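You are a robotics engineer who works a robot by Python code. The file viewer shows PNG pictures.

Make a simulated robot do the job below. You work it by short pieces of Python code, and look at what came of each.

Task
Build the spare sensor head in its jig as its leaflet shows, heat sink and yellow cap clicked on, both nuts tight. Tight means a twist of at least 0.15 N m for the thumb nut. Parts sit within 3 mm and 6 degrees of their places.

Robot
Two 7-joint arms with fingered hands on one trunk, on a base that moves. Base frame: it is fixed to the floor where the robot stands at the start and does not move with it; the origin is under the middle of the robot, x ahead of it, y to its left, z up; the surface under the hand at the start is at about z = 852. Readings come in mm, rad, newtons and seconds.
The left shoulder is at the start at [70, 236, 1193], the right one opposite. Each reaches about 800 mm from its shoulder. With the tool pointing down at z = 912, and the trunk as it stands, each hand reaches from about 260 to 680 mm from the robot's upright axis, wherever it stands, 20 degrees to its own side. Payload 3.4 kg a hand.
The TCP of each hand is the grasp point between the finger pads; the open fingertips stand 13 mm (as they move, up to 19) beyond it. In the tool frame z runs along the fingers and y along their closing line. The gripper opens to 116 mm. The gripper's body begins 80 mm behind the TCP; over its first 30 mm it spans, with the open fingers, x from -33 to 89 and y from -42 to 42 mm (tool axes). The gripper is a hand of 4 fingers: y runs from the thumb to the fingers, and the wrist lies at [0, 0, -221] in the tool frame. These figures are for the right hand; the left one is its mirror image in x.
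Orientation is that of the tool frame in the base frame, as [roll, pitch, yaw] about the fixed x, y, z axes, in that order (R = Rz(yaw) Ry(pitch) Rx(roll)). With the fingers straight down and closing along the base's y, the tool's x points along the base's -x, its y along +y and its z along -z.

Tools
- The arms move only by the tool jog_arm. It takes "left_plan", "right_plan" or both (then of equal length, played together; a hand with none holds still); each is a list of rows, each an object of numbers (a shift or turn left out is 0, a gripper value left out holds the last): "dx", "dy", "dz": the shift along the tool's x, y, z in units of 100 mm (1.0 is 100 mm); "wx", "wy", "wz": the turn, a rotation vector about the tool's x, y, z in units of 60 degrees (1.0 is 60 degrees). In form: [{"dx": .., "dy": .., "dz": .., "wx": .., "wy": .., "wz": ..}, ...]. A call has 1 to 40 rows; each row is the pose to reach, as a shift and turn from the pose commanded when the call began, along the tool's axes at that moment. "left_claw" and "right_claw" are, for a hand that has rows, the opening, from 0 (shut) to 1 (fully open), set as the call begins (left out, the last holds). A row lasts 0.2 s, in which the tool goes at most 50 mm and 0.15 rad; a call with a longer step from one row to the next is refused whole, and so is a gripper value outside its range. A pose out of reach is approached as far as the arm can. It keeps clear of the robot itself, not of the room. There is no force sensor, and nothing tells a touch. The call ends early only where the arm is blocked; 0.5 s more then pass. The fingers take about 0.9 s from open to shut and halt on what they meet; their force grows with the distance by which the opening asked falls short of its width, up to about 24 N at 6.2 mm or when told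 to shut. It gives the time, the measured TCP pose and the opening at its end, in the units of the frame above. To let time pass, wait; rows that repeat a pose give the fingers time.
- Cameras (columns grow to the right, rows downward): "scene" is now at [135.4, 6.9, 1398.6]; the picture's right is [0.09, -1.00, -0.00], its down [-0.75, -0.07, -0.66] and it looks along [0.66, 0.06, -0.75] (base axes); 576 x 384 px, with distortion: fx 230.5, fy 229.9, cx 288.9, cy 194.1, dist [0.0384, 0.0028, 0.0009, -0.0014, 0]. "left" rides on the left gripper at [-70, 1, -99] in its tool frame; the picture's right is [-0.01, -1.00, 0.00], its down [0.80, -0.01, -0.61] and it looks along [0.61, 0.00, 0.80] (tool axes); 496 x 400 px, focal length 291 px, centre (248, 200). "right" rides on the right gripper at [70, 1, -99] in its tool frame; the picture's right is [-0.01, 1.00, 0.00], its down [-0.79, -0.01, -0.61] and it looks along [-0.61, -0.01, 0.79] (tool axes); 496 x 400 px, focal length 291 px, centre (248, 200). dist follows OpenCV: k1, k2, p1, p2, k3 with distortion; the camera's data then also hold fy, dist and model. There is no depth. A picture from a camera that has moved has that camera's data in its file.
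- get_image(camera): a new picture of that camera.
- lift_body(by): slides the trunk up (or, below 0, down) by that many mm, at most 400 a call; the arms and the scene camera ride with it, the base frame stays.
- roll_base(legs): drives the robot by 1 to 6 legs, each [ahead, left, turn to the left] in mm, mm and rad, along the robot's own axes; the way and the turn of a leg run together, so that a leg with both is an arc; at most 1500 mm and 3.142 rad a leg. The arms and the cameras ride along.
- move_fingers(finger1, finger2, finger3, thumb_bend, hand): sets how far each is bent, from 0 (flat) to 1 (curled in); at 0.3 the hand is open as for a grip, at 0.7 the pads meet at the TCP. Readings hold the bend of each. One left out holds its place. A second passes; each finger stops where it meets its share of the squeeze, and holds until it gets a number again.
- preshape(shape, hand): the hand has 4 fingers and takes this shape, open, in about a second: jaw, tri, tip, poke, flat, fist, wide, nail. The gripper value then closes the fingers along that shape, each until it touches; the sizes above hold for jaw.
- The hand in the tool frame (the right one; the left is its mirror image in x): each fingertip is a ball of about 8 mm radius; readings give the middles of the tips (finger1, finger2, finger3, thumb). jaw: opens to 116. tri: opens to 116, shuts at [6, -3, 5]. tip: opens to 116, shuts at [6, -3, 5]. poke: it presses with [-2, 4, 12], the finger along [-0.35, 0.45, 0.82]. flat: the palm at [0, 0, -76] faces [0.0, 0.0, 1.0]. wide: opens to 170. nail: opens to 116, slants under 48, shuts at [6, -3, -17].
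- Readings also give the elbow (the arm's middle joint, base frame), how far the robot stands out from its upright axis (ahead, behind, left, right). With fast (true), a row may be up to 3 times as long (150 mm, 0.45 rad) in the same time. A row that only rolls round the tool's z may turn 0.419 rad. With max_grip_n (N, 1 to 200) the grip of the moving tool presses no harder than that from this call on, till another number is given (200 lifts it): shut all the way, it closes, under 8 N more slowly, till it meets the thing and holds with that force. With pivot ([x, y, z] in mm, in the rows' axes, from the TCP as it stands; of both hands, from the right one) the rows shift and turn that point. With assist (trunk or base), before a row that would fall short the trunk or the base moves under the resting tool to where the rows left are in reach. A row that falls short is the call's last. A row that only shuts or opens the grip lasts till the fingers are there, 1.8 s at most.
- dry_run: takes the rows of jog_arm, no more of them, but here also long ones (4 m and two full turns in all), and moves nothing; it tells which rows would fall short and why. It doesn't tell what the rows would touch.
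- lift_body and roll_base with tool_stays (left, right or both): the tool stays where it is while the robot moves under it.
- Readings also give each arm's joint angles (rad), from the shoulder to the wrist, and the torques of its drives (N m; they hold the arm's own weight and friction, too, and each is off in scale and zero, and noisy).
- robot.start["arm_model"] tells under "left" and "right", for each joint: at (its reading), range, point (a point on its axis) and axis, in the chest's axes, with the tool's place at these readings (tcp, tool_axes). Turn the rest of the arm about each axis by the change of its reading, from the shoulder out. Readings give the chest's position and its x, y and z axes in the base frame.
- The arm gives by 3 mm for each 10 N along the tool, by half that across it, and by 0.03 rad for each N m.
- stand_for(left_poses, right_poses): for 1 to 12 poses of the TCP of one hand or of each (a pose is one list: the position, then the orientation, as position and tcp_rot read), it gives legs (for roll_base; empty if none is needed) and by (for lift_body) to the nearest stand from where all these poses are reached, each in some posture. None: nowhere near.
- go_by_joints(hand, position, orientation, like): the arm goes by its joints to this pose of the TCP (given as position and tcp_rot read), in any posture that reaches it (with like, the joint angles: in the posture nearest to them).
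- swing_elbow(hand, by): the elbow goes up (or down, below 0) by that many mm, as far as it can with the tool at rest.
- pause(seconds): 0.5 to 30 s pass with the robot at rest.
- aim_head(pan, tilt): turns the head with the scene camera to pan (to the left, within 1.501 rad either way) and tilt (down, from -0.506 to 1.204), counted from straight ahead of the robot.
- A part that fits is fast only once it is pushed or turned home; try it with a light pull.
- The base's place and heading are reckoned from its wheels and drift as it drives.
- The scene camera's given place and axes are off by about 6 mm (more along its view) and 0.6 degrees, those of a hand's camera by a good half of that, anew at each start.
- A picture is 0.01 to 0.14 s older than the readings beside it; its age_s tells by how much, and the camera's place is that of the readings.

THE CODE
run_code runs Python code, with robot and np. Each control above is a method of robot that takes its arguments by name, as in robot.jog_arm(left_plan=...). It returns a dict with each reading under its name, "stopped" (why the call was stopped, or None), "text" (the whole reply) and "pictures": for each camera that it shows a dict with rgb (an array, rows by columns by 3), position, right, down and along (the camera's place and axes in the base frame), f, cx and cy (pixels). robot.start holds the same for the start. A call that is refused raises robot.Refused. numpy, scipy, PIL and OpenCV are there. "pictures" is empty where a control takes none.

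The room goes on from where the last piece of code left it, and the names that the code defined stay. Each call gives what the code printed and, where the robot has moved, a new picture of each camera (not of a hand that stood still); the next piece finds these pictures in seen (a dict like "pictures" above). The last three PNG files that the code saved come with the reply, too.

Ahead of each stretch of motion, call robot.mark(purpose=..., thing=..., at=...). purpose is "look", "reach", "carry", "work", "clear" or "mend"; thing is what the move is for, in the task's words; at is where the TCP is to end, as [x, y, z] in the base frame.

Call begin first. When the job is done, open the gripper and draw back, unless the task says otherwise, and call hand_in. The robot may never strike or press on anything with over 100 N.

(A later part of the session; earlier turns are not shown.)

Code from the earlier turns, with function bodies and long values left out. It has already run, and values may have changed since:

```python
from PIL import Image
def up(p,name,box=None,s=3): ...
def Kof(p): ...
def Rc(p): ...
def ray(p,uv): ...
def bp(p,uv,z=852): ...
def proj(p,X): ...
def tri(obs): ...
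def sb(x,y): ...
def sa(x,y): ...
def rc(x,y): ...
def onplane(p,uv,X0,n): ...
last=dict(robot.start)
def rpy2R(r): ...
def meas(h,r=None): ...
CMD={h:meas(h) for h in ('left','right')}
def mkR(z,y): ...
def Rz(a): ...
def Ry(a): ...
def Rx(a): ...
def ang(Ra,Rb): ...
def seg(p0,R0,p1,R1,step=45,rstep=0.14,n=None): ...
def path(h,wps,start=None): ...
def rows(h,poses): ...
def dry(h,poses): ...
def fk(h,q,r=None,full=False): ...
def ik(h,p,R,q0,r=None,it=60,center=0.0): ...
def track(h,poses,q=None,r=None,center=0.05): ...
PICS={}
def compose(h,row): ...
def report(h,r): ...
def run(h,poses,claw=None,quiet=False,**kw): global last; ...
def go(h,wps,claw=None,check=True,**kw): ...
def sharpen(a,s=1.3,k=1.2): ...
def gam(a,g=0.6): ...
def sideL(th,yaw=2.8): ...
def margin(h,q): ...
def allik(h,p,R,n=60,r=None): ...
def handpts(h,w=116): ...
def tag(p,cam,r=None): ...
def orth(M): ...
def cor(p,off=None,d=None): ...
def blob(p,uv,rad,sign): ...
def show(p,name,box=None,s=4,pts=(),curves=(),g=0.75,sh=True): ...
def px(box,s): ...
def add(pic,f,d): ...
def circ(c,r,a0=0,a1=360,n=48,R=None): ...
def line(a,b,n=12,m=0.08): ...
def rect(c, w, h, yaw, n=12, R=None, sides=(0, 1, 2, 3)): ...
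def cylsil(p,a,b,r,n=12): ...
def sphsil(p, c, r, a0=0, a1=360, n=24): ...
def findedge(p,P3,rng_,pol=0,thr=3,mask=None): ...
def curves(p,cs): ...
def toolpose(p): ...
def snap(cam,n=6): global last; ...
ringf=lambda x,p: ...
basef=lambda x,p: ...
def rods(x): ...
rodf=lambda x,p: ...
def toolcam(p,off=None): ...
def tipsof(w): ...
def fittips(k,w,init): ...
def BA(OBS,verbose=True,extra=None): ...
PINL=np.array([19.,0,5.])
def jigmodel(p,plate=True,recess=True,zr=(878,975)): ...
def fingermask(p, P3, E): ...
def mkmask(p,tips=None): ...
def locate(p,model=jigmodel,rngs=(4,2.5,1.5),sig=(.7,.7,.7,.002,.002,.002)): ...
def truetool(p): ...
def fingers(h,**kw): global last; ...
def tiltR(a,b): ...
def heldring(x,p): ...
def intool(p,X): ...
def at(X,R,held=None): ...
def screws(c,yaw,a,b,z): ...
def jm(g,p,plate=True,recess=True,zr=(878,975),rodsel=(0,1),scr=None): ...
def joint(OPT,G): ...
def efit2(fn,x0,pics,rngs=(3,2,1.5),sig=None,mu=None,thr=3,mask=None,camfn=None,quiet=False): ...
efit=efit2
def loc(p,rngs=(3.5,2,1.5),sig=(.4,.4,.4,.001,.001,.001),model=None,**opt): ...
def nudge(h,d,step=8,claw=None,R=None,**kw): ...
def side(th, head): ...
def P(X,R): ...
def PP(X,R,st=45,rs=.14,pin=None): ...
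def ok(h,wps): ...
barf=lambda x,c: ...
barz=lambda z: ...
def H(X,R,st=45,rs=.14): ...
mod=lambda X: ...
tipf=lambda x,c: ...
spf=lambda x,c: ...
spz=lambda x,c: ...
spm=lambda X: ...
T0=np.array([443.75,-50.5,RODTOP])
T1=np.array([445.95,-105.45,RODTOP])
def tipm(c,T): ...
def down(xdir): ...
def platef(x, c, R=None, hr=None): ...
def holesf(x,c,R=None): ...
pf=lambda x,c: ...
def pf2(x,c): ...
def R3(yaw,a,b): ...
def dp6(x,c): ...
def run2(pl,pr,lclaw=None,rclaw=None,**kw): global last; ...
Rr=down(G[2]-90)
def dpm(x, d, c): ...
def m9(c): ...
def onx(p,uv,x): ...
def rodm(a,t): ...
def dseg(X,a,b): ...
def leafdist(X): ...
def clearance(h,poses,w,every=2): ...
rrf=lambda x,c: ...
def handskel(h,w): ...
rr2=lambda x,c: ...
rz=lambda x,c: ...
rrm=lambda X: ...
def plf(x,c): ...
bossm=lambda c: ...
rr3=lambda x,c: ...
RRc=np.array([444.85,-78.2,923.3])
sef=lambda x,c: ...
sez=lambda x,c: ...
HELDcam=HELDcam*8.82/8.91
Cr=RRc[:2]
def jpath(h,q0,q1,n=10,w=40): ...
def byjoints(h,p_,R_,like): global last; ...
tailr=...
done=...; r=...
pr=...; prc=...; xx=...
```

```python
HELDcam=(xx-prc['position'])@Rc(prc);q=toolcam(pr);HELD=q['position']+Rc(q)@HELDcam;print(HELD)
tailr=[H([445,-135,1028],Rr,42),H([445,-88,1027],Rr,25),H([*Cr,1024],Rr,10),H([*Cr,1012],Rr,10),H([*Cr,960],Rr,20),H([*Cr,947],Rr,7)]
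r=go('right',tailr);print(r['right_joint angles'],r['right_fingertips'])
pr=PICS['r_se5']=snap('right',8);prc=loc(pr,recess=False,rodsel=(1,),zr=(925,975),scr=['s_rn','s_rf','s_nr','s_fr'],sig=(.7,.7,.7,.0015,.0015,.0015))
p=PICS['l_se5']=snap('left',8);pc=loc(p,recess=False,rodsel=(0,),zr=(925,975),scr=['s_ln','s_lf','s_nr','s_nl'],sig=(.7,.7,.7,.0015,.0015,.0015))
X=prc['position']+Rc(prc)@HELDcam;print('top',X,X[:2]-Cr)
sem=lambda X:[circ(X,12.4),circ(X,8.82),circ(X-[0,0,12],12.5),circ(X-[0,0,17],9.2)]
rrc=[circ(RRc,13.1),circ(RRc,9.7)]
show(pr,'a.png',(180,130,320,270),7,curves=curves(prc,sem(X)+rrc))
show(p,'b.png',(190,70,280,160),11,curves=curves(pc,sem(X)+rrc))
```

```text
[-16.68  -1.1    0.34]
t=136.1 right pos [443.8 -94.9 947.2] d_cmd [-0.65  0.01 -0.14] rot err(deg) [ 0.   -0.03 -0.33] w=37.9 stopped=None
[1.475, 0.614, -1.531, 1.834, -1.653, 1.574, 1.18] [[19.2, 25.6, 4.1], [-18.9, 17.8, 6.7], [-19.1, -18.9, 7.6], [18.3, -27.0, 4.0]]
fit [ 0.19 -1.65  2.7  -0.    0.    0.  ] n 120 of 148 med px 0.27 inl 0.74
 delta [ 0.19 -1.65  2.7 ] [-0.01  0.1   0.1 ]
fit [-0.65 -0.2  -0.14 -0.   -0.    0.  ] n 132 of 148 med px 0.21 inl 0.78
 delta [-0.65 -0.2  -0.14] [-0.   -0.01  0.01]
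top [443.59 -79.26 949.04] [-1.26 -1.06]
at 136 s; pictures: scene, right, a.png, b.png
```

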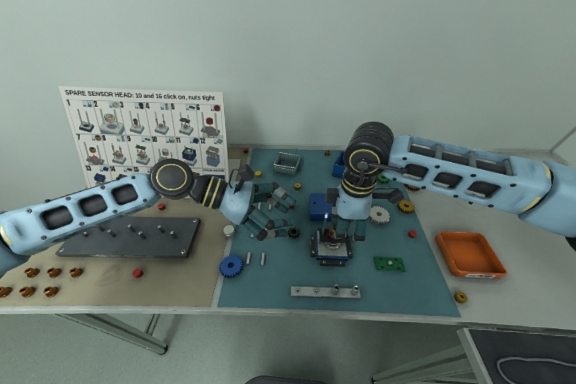

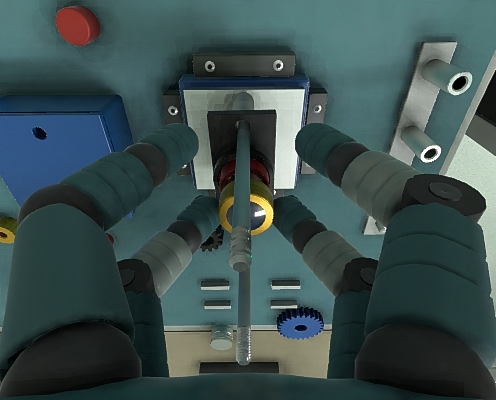

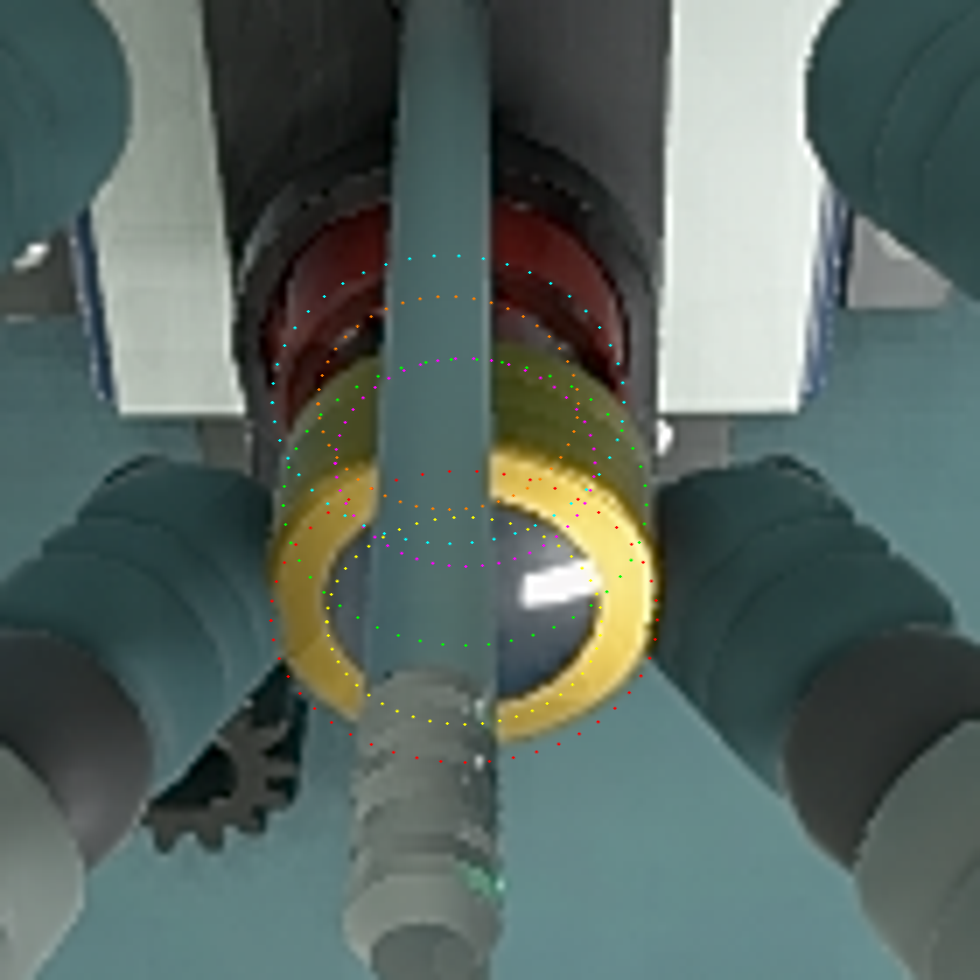

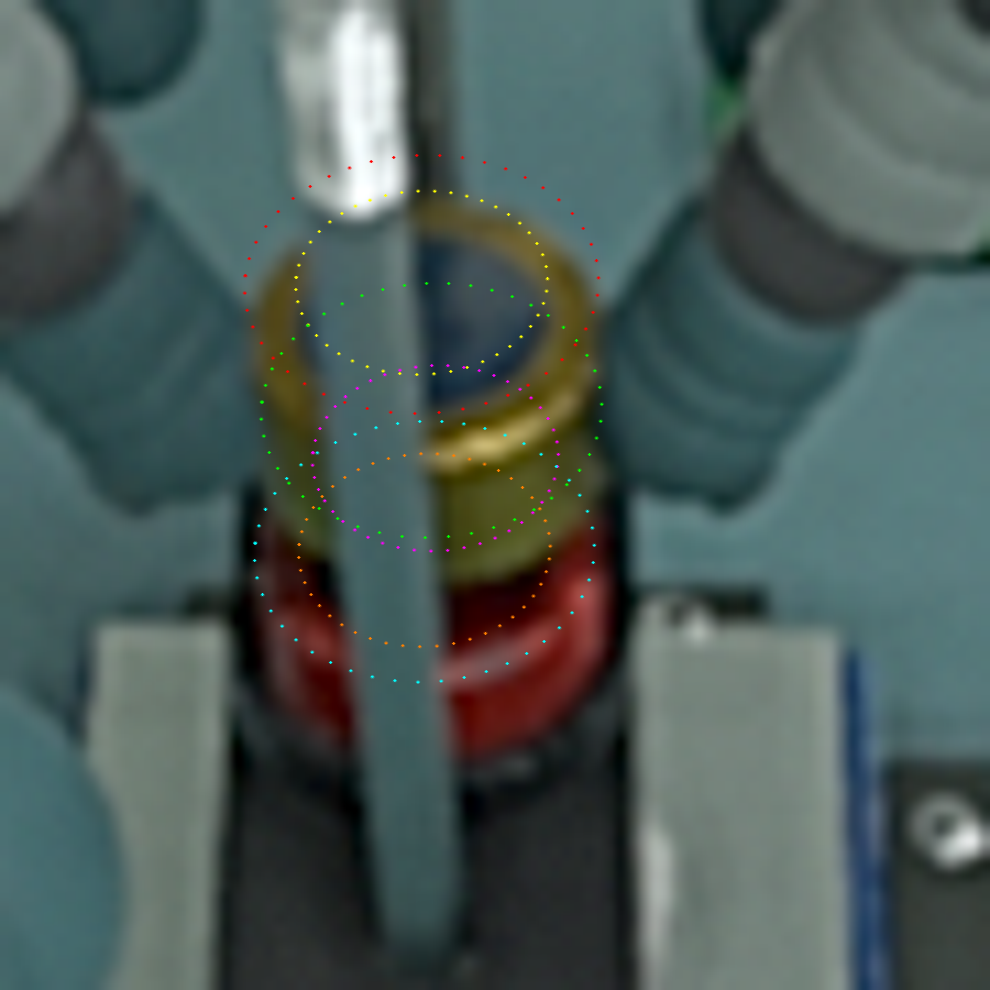

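```python
pr['key']='R';p['key']='L'
def notrod(c,P3,E):
    ok_=np.ones(len(E),bool)
    for T in(T0,T1):
        a,b=proj(c,[[T[0],T[1],900],[T[0],T[1],997.3]]);dep=(np.array([T[0],T[1],960])-c['position'])@c['along']
        if np.linalg.norm(np.array(T[:2])-c['position'][:2])>np.linalg.norm(P3[:,:2].mean(0)-c['position'][:2]): continue
        S3=np.linspace([T[0],T[1],900],[T[0],T[1],997.3],60);uv=proj(c,S3);rad=3.2*c['f']/((S3-c['position'])@c['along'])+1.5
        ok_&=(np.linalg.norm(E[:,None]-uv[None],axis=2)-rad).min(1)>0
    return ok_
def sen2(x,c):
    R_=tiltR(x[3],x[4]);n=R_[:,2];o=[(circ(x[:3],8.82,R=R_),(-1,-.6,1))]
    if c['key']=='R': o+=[(circ(x[:3]-n*x[5],12.6,200,340,24,R_),(0,.3,-1)),(circ(x[:3]-n*.8,12.6,20,160,20,R_),(1,.6,-1))]
    else: o+=[(circ(x[:3]-n*x[5],12.6,20,160,24,R_),(0,1,0)),(circ(x[:3]-n*.8,12.6,200,340,20,R_),(1,.3,-1))]
    return o
xs=efit(sen2,[443.6,-78.5,946,0,0,12],[pr,p],(4,2.5,1.5),sig=[3,3,3,3,3,1],mask=notrod)
def red2(x,c):
    if c['key']=='R': return [(circ(x[:3]-[0,0,.5],13.1,200,340,24),0),(circ(x[:3],9.6,200,340,24),0)]
    return [(circ(x[:3],9.6,20,160,24),-1)]+[(k,(1,-.3,-.3)) for k in []]+[(circ(x[:3]-[0,0,2],13.1,-20,25,8),(1,-.3,-.3)),(circ(x[:3]-[0,0,2],13.1,155,200,8),(1,-.3,-.3))]
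xq=efit(red2,RRc,[pr,p],(3,2,1.5),sig=[1,1,1.5],mask=notrod,thr=1.5)
print('foot error',xs[:3]-tiltR(xs[3],xs[4])[:,2]*17-xq)
prc=cor(pr);pc=cor(p)
show(pr,'a.png',(200,145,295,250),10,curves=curves(prc,sen2(xs,prc)+red2(xq,prc)),g=.55)
show(p,'b.png',(200,75,270,150),13,curves=curves(pc,sen2(xs,pc)+red2(xq,pc)),g=.55)
```

```text
fit [443.62 -78.31 946.24   3.12  -0.43  12.76] n 106 of 184 med px 0.18 inl 0.75
fit [443.8  -77.3  923.02] n 52 of 88 med px 0.41 inl 0.75
foot error [-0.05 -0.08  6.25]
at 136 s; pictures: a.png, b.png
```

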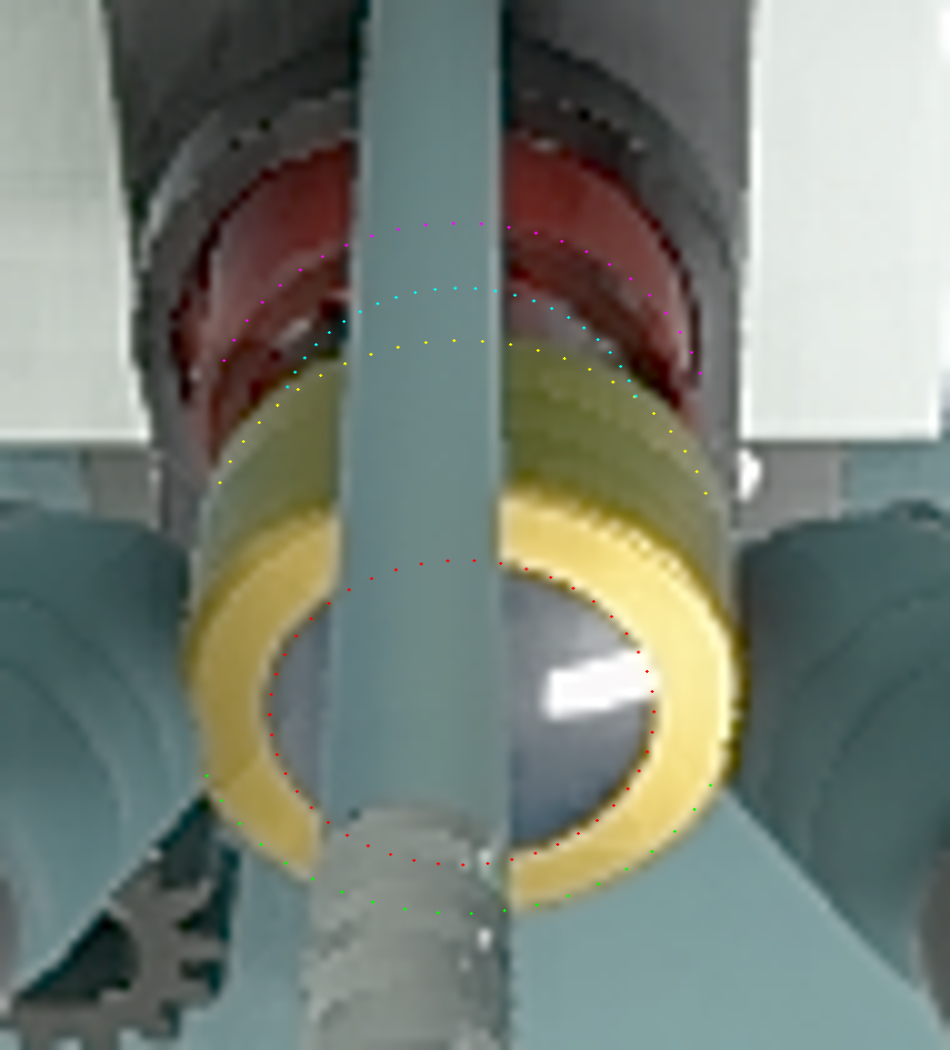

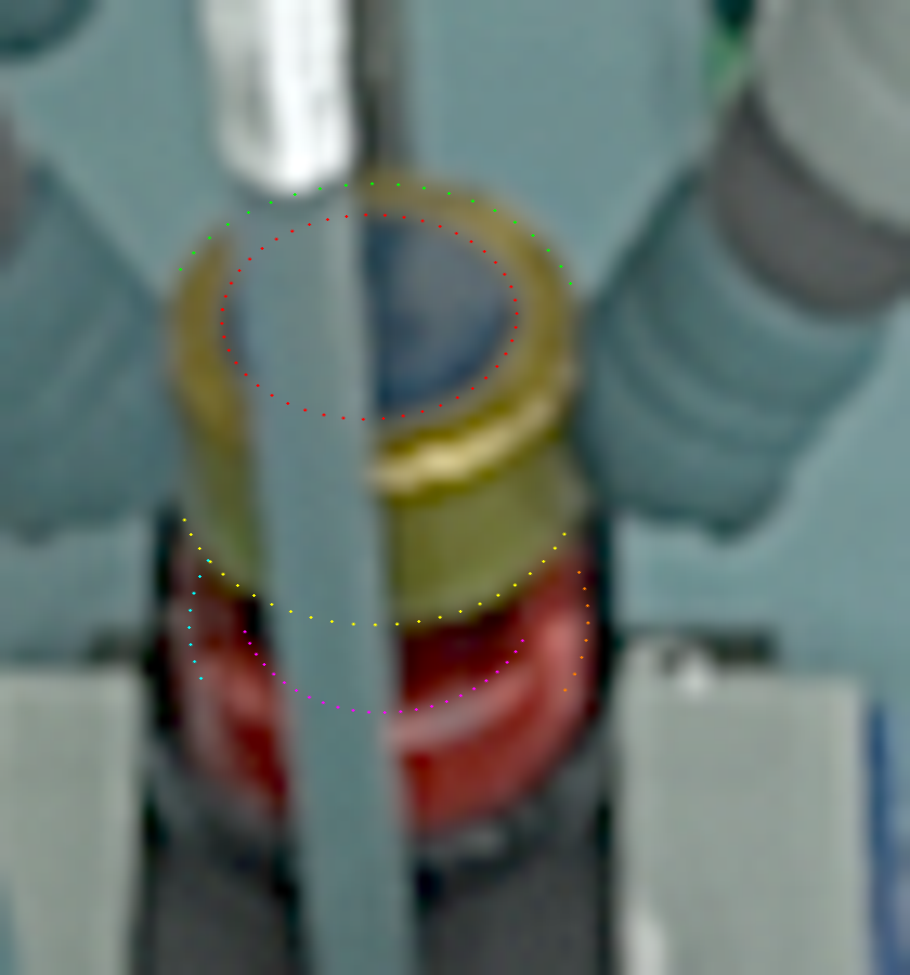

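```python
def repose(h,cur,new,dR,step=3,check=False):
    # move the held point from cur to new (world), turning by dR about it
    c,R_=CMD[h];p1=np.array(new,float)+dR@(c-np.array(cur,float));return go(h,[(p1,dR@R_,step,.03)],check=check)
foot=xs[:3]-tiltR(xs[3],xs[4])[:,2]*17
r=repose('right',foot,[444.7,-77.8,925.7],Rx(-3),2)
def both(n):
    global pr,p,prc,pc
    pr=PICS['r_'+n]=snap('right',6);pr['key']='R';prc=loc(pr,recess=False,rodsel=(1,),zr=(925,975),scr=['s_rn','s_rf','s_nr','s_fr'],sig=(.7,.7,.7,.0015,.0015,.0015))
    p=PICS['l_'+n]=snap('left',6);p['key']='L';pc=loc(p,recess=False,rodsel=(0,),zr=(925,975),scr=['s_ln','s_lf','s_nr','s_nl'],sig=(.7,.7,.7,.0015,.0015,.0015))
both('se6')
xs=efit(sen2,[444.6,-77.8,942.7,0,0,12.7],[pr,p],(4,2.5,1.5),sig=[3,3,3,3,3,.3],mask=notrod)
print('foot',xs[:3]-tiltR(xs[3],xs[4])[:,2]*17)
rrc=[circ([444.7,-77.9,923.8],13.1),circ([444.7,-77.9,923.8],9.7)]
show(pr,'a.png',(200,145,295,250),10,curves=curves(prc,sen2(xs,prc)+rrc),g=.55)
show(p,'b.png',(200,75,270,150),13,curves=curves(pc,sen2(xs,pc)+rrc),g=.55)
```

```text
t=137.0 right pos [445.7 -94.  944.4] d_cmd [ 0.3   0.36 -0.26] rot err(deg) [-0.15 -0.04 -0.1 ] w=37.9 stopped=None
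fit [ 0.72 -0.41  1.9  -0.   -0.    0.  ] n 113 of 148 med px 0.32 inl 0.72
 delta [ 0.72 -0.41  1.9 ] [-0.01 -0.    0.16]
fit [-0.39  0.   -0.02 -0.    0.   -0.  ] n 131 of 148 med px 0.21 inl 0.83
 delta [-0.39  0.   -0.02] [-0.01  0.03 -0.  ]
fit [445.08 -77.85 941.85   1.64   0.34  12.44] n 111 of 184 med px 0.21 inl 0.89
foot [444.97 -77.37 924.86]
at 137 s; pictures: scene, right, a.png, b.png
```

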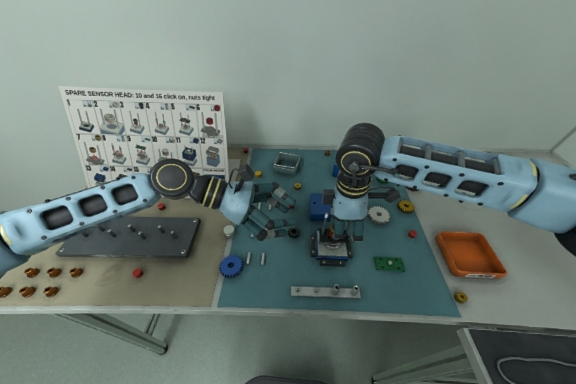

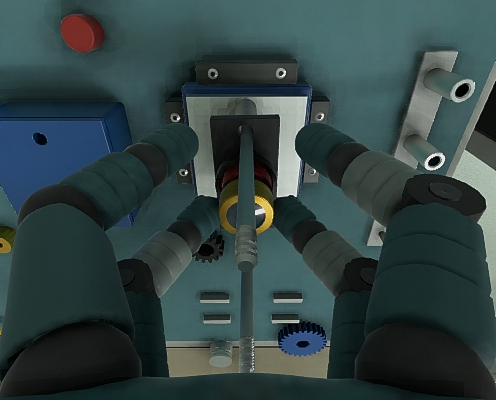

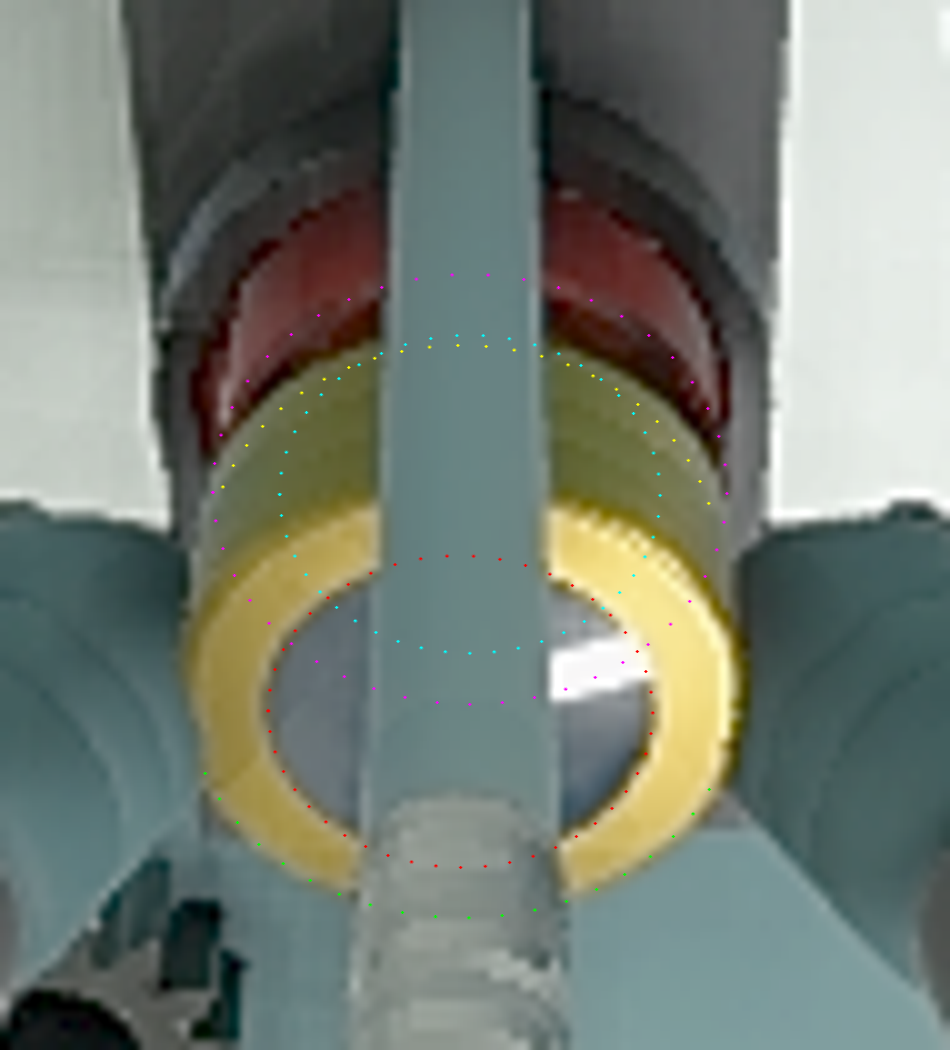

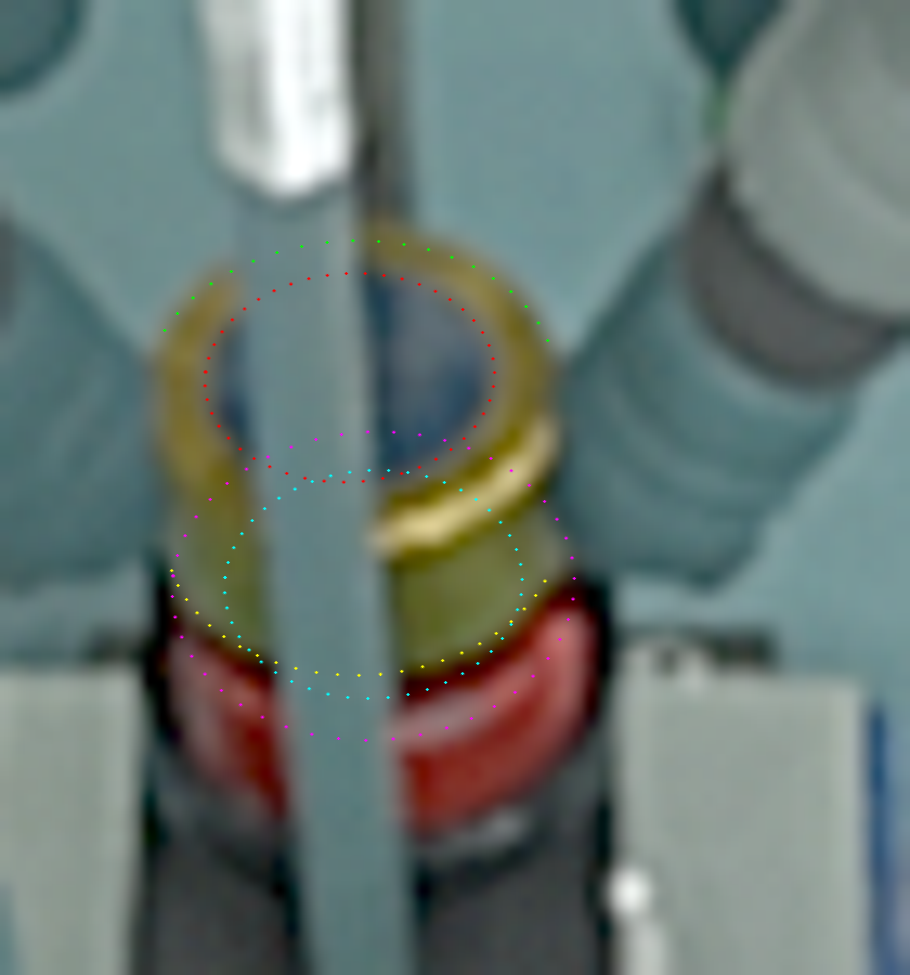

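```python
robot.mark(purpose="carry",thing="brass sensor",at=[445.2,-94.6,938.7])
nudge('right',[-0.3,-0.3,-6],step=2.5)
both('se7')
x=efit(sen2,[444.8,-78,936,0,0,12],[pr,p],(3,2,1.5),sig=[3,3,3,4,4,.3],mask=notrod)
print(x)
show(prc,'a.png',(130,80,370,320),4,curves=curves(prc,sen2(x,prc)))
show(pc,'b.png',(130,130,370,370),4,curves=curves(pc,sen2(x,pc)))
print(last['right_fingertips'])
```

```text
t=138.0 right pos [445.5 -93.8 940.5] d_cmd [0.4  0.86 1.84] rot err(deg) [-0.15 -0.04 -0.1 ] w=37.9 stopped=None
fit [ 0.09 -0.2   2.39 -0.    0.    0.  ] n 106 of 148 med px 0.36 inl 0.71
 delta [ 0.09 -0.2   2.39] [-0.03  0.02  0.12]
fit [-0.07 -0.09 -0.08 -0.    0.   -0.  ] n 130 of 148 med px 0.21 inl 0.85
 delta [-0.07 -0.09 -0.08] [-0.01  0.08 -0.01]
fit [445.66 -78.38 936.2    2.91  -0.03  12.08] n 102 of 184 med px 0.25 inl 0.78
[445.66 -78.38 936.2    2.91  -0.03  12.08]
[[19.2, 25.6, 4.1], [-18.9, 17.8, 6.7], [-19.1, -18.9, 7.6], [18.3, -27.0, 4.0]]
at 138 s; pictures: scene, right, a.png, b.png
```

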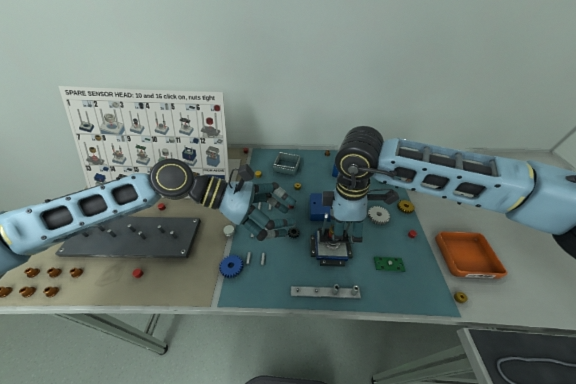

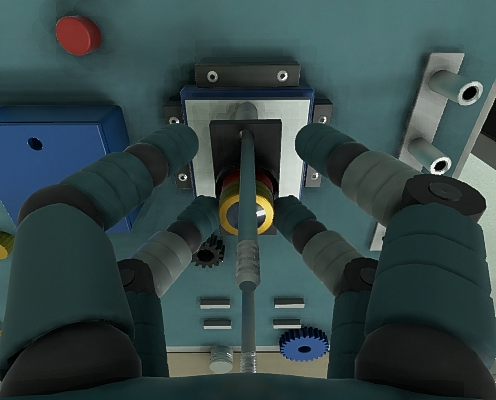

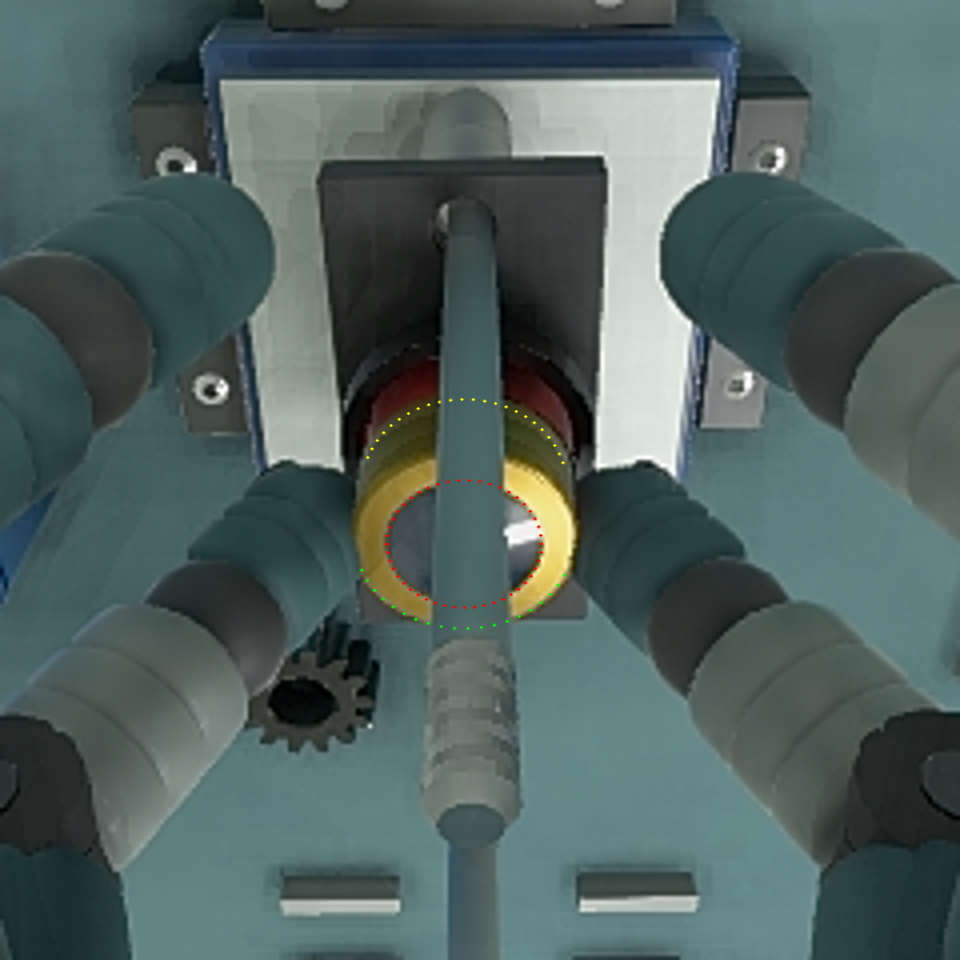

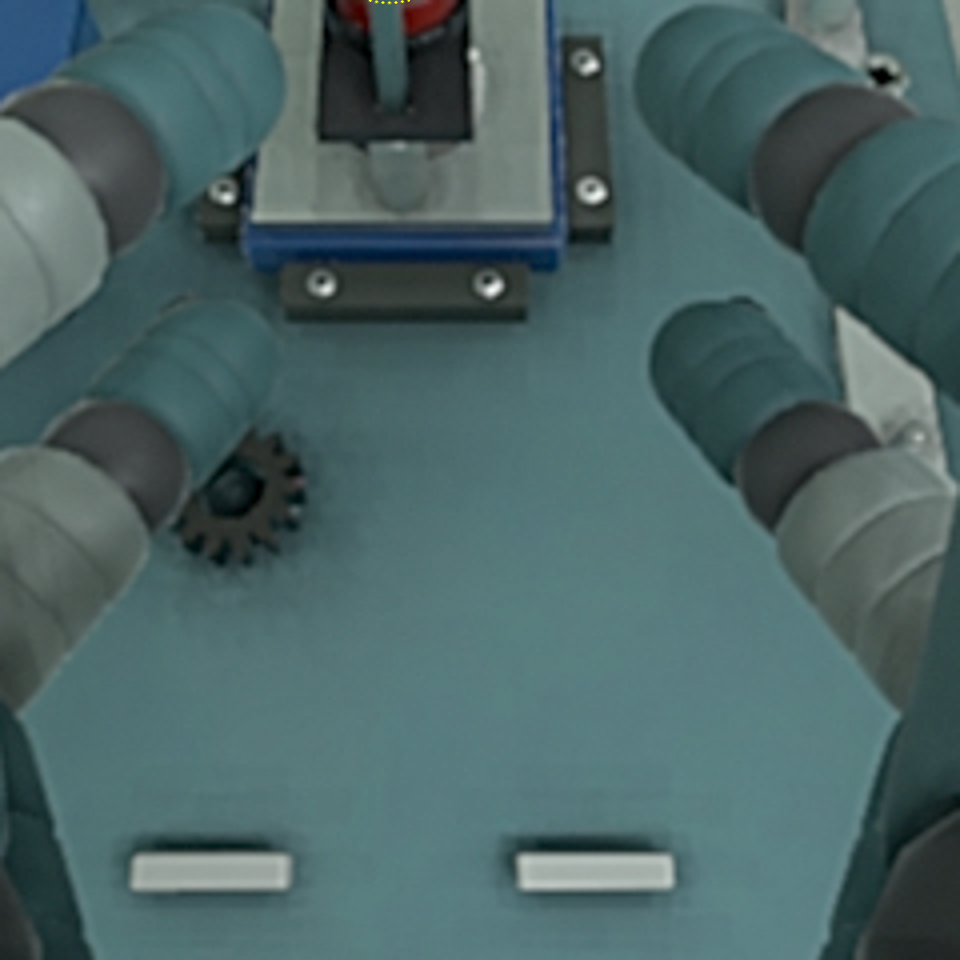

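```python
uv=proj(pc,[445,-78,930]);print(uv)
show(pc,'b.png',(uv[0]-60,uv[1]-50,uv[0]+60,uv[1]+70),8,curves=curves(pc,sen2(x,pc)))
```

```text
[227.58 113.91]
at 138 s; pictures: b.png
```

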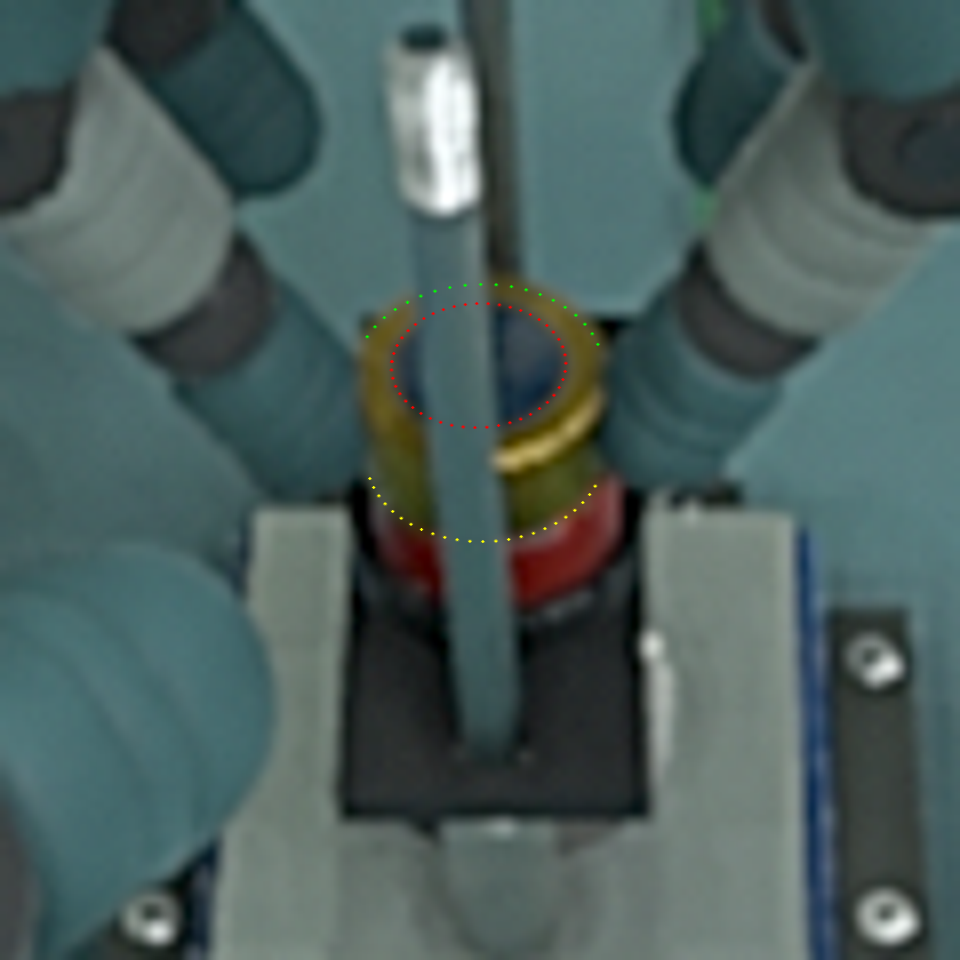

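```python
robot.mark(purpose="clear",thing="brass sensor",at=[445.4,-95,1025])
c,R_=CMD['right']
ps=[(c,R_)]*2+path('right',[(c+[0,0,12],None,12),([445.4,-95,1028],None,40)])
print(dry('right',ps)[:80])
run('right',ps,0.37)
p=PICS['l_se8']=snap('left',6);p['key']='L';pc=loc(p,recess=False,rodsel=(0,),zr=(925,975),scr=['s_ln','s_lf','s_nr','s_nl'],sig=(.7,.7,.7,.0015,.0015,.0015))
pr=PICS['r_se8']=snap('right',6);pr['key']='R';prc=loc(pr,recess=False,rodsel=(1,),zr=(925,975),scr=['s_rn','s_rf','s_nr','s_fr'],sig=(1,1,1,.002,.002,.002))
x=efit(sen2,[444.8,-78,936,0,0,12],[pr,p],(3,2,1.5),sig=[3,3,3,4,4,.3],mask=notrod)
uv=proj(pc,[445,-78,930]);show(pc,'b.png',(uv[0]-60,uv[1]-50,uv[0]+60,uv[1]+70),8,curves=curves(pc,sen2(x,pc)))
uv=proj(prc,[445,-78,930]);show(prc,'a.png',(uv[0]-60,uv[1]-60,uv[0]+60,uv[1]+60),8,curves=curves(prc,sen2(x,prc)))
```

```text
every row is in reach
right fingertips at the last pose, as now bent (base frame
t=140.2 right pos [ 445.1  -93.8 1029.4] d_cmd [-0.3  1.2  1.4] rot err(deg) [-0.15 -0.16 -0.1 ] w=43.8 stopped=None
fit [-0.2  -0.17 -0.12  0.    0.   -0.  ] n 130 of 148 med px 0.2 inl 0.85
 delta [-0.2  -0.17 -0.12] [ 0.01  0.1  -0.03]
fit [-0.71 -0.42  2.81  0.    0.    0.  ] n 139 of 148 med px 0.23 inl 0.85
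 delta [-0.71 -0.42  2.81] [0.02 0.04 0.18]
fit [445.51 -78.62 936.09   1.47  -0.9   12.27] n 121 of 184 med px 0.17 inl 0.83
at 140 s; pictures: scene, right, b.png, a.png
```

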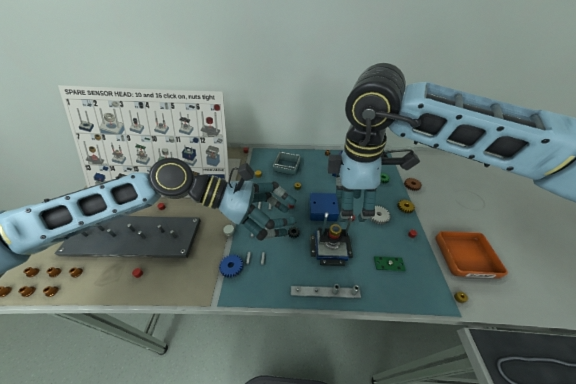

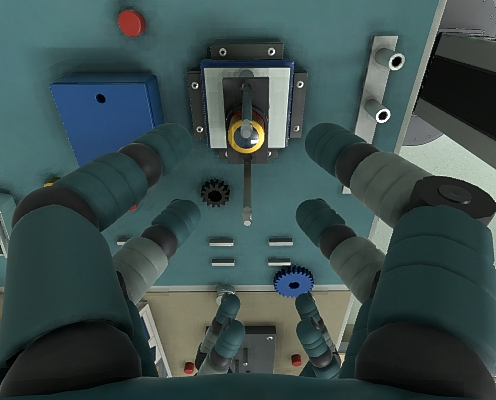

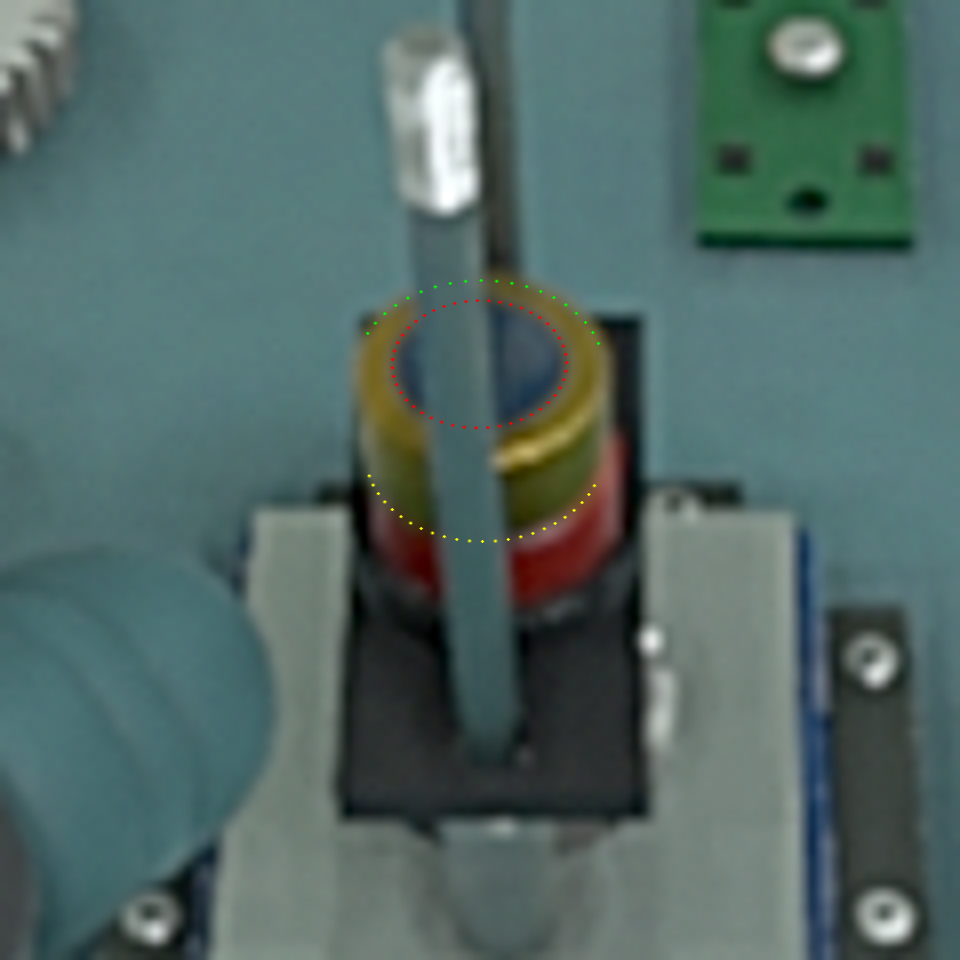

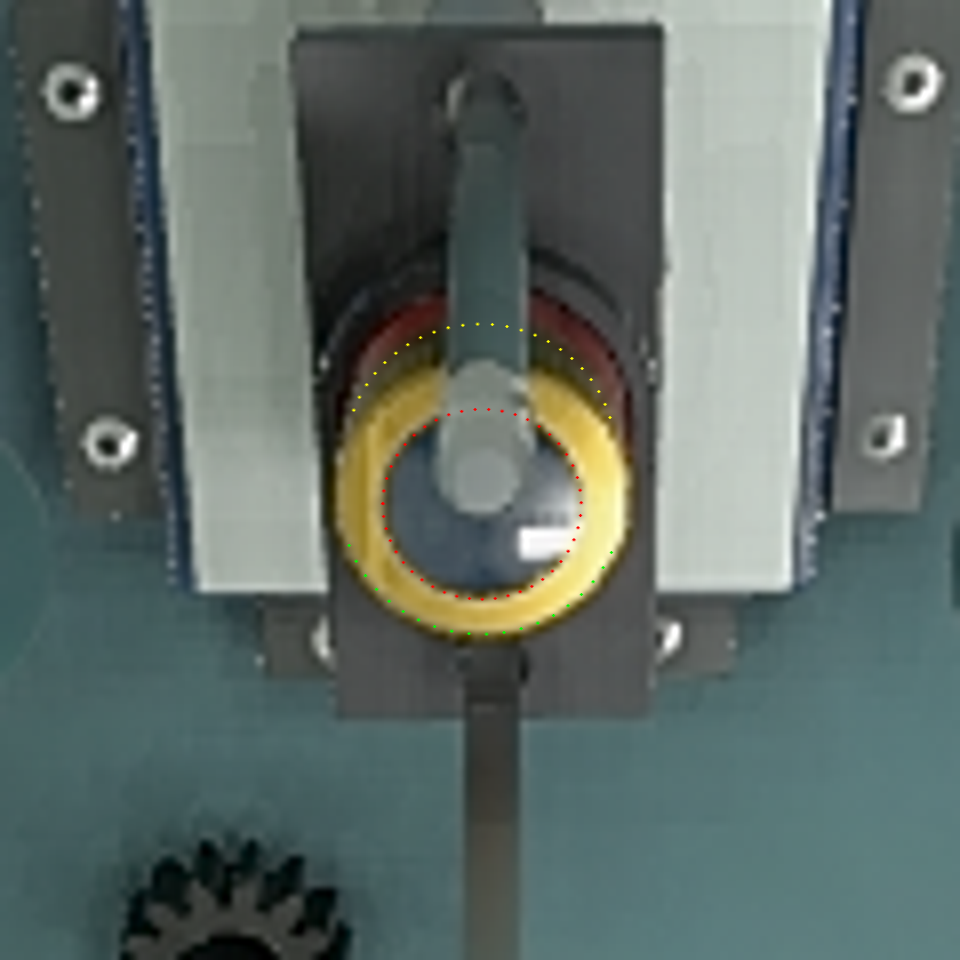

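```python
for k in ['l_sp%d'%i for i in range(1,14)]+['r_sp4','r_sp9']:
    q=PICS[k];print(k,q['tcp'],'pinch',q['tcp']+q['R']@PINL,'z',q['R'][:,2],'y',q['R'][:,1],'w',q['w'],q['tips'][1:3].round(1).tolist(), None if q.get('delta') is None else q['delta'][:3])
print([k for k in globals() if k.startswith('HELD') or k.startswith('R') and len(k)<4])
print(last['left_joint angles'],last['right_joint angles'])
ims=[show(PICS[k],None,None,1) for k in ['l_sp1','l_sp2','l_sp3','l_sp4','l_sp5','l_sp6','l_sp7','l_sp8','l_sp9','l_sp10','l_sp11','l_sp12']]
Image.fromarray(np.vstack([np.hstack(ims[i*4:i*4+4]) for i in range(3)])).save('a.png')
```

```text
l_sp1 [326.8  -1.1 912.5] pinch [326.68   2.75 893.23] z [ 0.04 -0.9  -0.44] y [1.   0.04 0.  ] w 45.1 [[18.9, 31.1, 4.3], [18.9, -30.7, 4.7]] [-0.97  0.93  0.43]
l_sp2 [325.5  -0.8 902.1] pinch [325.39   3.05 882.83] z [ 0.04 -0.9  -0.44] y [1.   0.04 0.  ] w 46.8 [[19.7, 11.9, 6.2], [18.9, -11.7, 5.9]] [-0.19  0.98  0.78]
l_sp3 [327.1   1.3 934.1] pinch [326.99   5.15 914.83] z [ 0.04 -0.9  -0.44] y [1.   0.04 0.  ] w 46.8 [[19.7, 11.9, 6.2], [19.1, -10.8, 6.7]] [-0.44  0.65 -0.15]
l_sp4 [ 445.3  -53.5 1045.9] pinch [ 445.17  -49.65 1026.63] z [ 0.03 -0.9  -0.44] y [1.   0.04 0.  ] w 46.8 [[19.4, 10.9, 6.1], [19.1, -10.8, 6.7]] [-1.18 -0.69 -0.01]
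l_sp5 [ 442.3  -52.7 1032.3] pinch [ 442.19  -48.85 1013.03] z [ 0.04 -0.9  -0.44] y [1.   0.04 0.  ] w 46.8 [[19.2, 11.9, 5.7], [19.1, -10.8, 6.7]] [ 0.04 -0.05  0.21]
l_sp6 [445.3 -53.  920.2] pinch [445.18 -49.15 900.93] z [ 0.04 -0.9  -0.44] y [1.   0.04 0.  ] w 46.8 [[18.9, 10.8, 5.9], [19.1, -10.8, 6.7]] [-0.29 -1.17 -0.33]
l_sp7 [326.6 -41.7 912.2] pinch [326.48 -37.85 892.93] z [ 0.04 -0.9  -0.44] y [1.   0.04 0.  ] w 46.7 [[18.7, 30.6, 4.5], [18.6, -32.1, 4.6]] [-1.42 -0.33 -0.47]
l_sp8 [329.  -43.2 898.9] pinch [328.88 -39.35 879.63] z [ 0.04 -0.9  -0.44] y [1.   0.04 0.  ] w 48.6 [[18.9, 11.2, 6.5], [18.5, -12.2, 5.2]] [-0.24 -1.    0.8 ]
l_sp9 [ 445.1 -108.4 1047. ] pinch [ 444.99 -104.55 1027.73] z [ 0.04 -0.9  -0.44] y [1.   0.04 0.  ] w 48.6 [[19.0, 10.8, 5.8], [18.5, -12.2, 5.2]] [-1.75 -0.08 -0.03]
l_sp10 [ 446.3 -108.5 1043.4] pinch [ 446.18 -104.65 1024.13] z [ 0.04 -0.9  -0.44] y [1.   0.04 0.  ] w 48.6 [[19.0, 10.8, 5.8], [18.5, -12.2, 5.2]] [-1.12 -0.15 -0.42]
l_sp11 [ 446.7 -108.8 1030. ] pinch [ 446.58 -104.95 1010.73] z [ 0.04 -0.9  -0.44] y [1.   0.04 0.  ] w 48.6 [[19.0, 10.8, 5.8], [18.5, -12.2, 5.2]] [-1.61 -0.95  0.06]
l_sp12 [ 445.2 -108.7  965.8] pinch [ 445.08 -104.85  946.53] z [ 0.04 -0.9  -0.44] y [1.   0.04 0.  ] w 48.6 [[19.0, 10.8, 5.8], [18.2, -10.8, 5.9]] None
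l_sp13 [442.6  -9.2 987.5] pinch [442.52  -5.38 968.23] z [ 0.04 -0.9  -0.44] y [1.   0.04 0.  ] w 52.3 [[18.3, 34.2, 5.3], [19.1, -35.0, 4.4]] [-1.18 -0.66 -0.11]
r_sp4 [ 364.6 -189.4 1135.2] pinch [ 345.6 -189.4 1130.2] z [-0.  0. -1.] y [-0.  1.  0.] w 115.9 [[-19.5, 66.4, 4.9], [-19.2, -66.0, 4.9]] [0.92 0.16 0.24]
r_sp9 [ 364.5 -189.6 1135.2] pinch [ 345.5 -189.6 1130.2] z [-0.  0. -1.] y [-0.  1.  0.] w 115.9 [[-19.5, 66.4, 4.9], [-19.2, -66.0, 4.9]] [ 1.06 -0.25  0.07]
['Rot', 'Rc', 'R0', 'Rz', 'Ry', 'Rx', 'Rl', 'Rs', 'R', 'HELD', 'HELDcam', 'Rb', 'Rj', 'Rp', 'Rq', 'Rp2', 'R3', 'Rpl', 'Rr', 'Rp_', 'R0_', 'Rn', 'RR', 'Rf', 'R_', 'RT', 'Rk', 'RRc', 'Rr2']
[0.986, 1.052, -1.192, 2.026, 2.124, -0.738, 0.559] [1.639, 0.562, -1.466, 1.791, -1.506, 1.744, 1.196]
at 140 s; pictures: a.png
```

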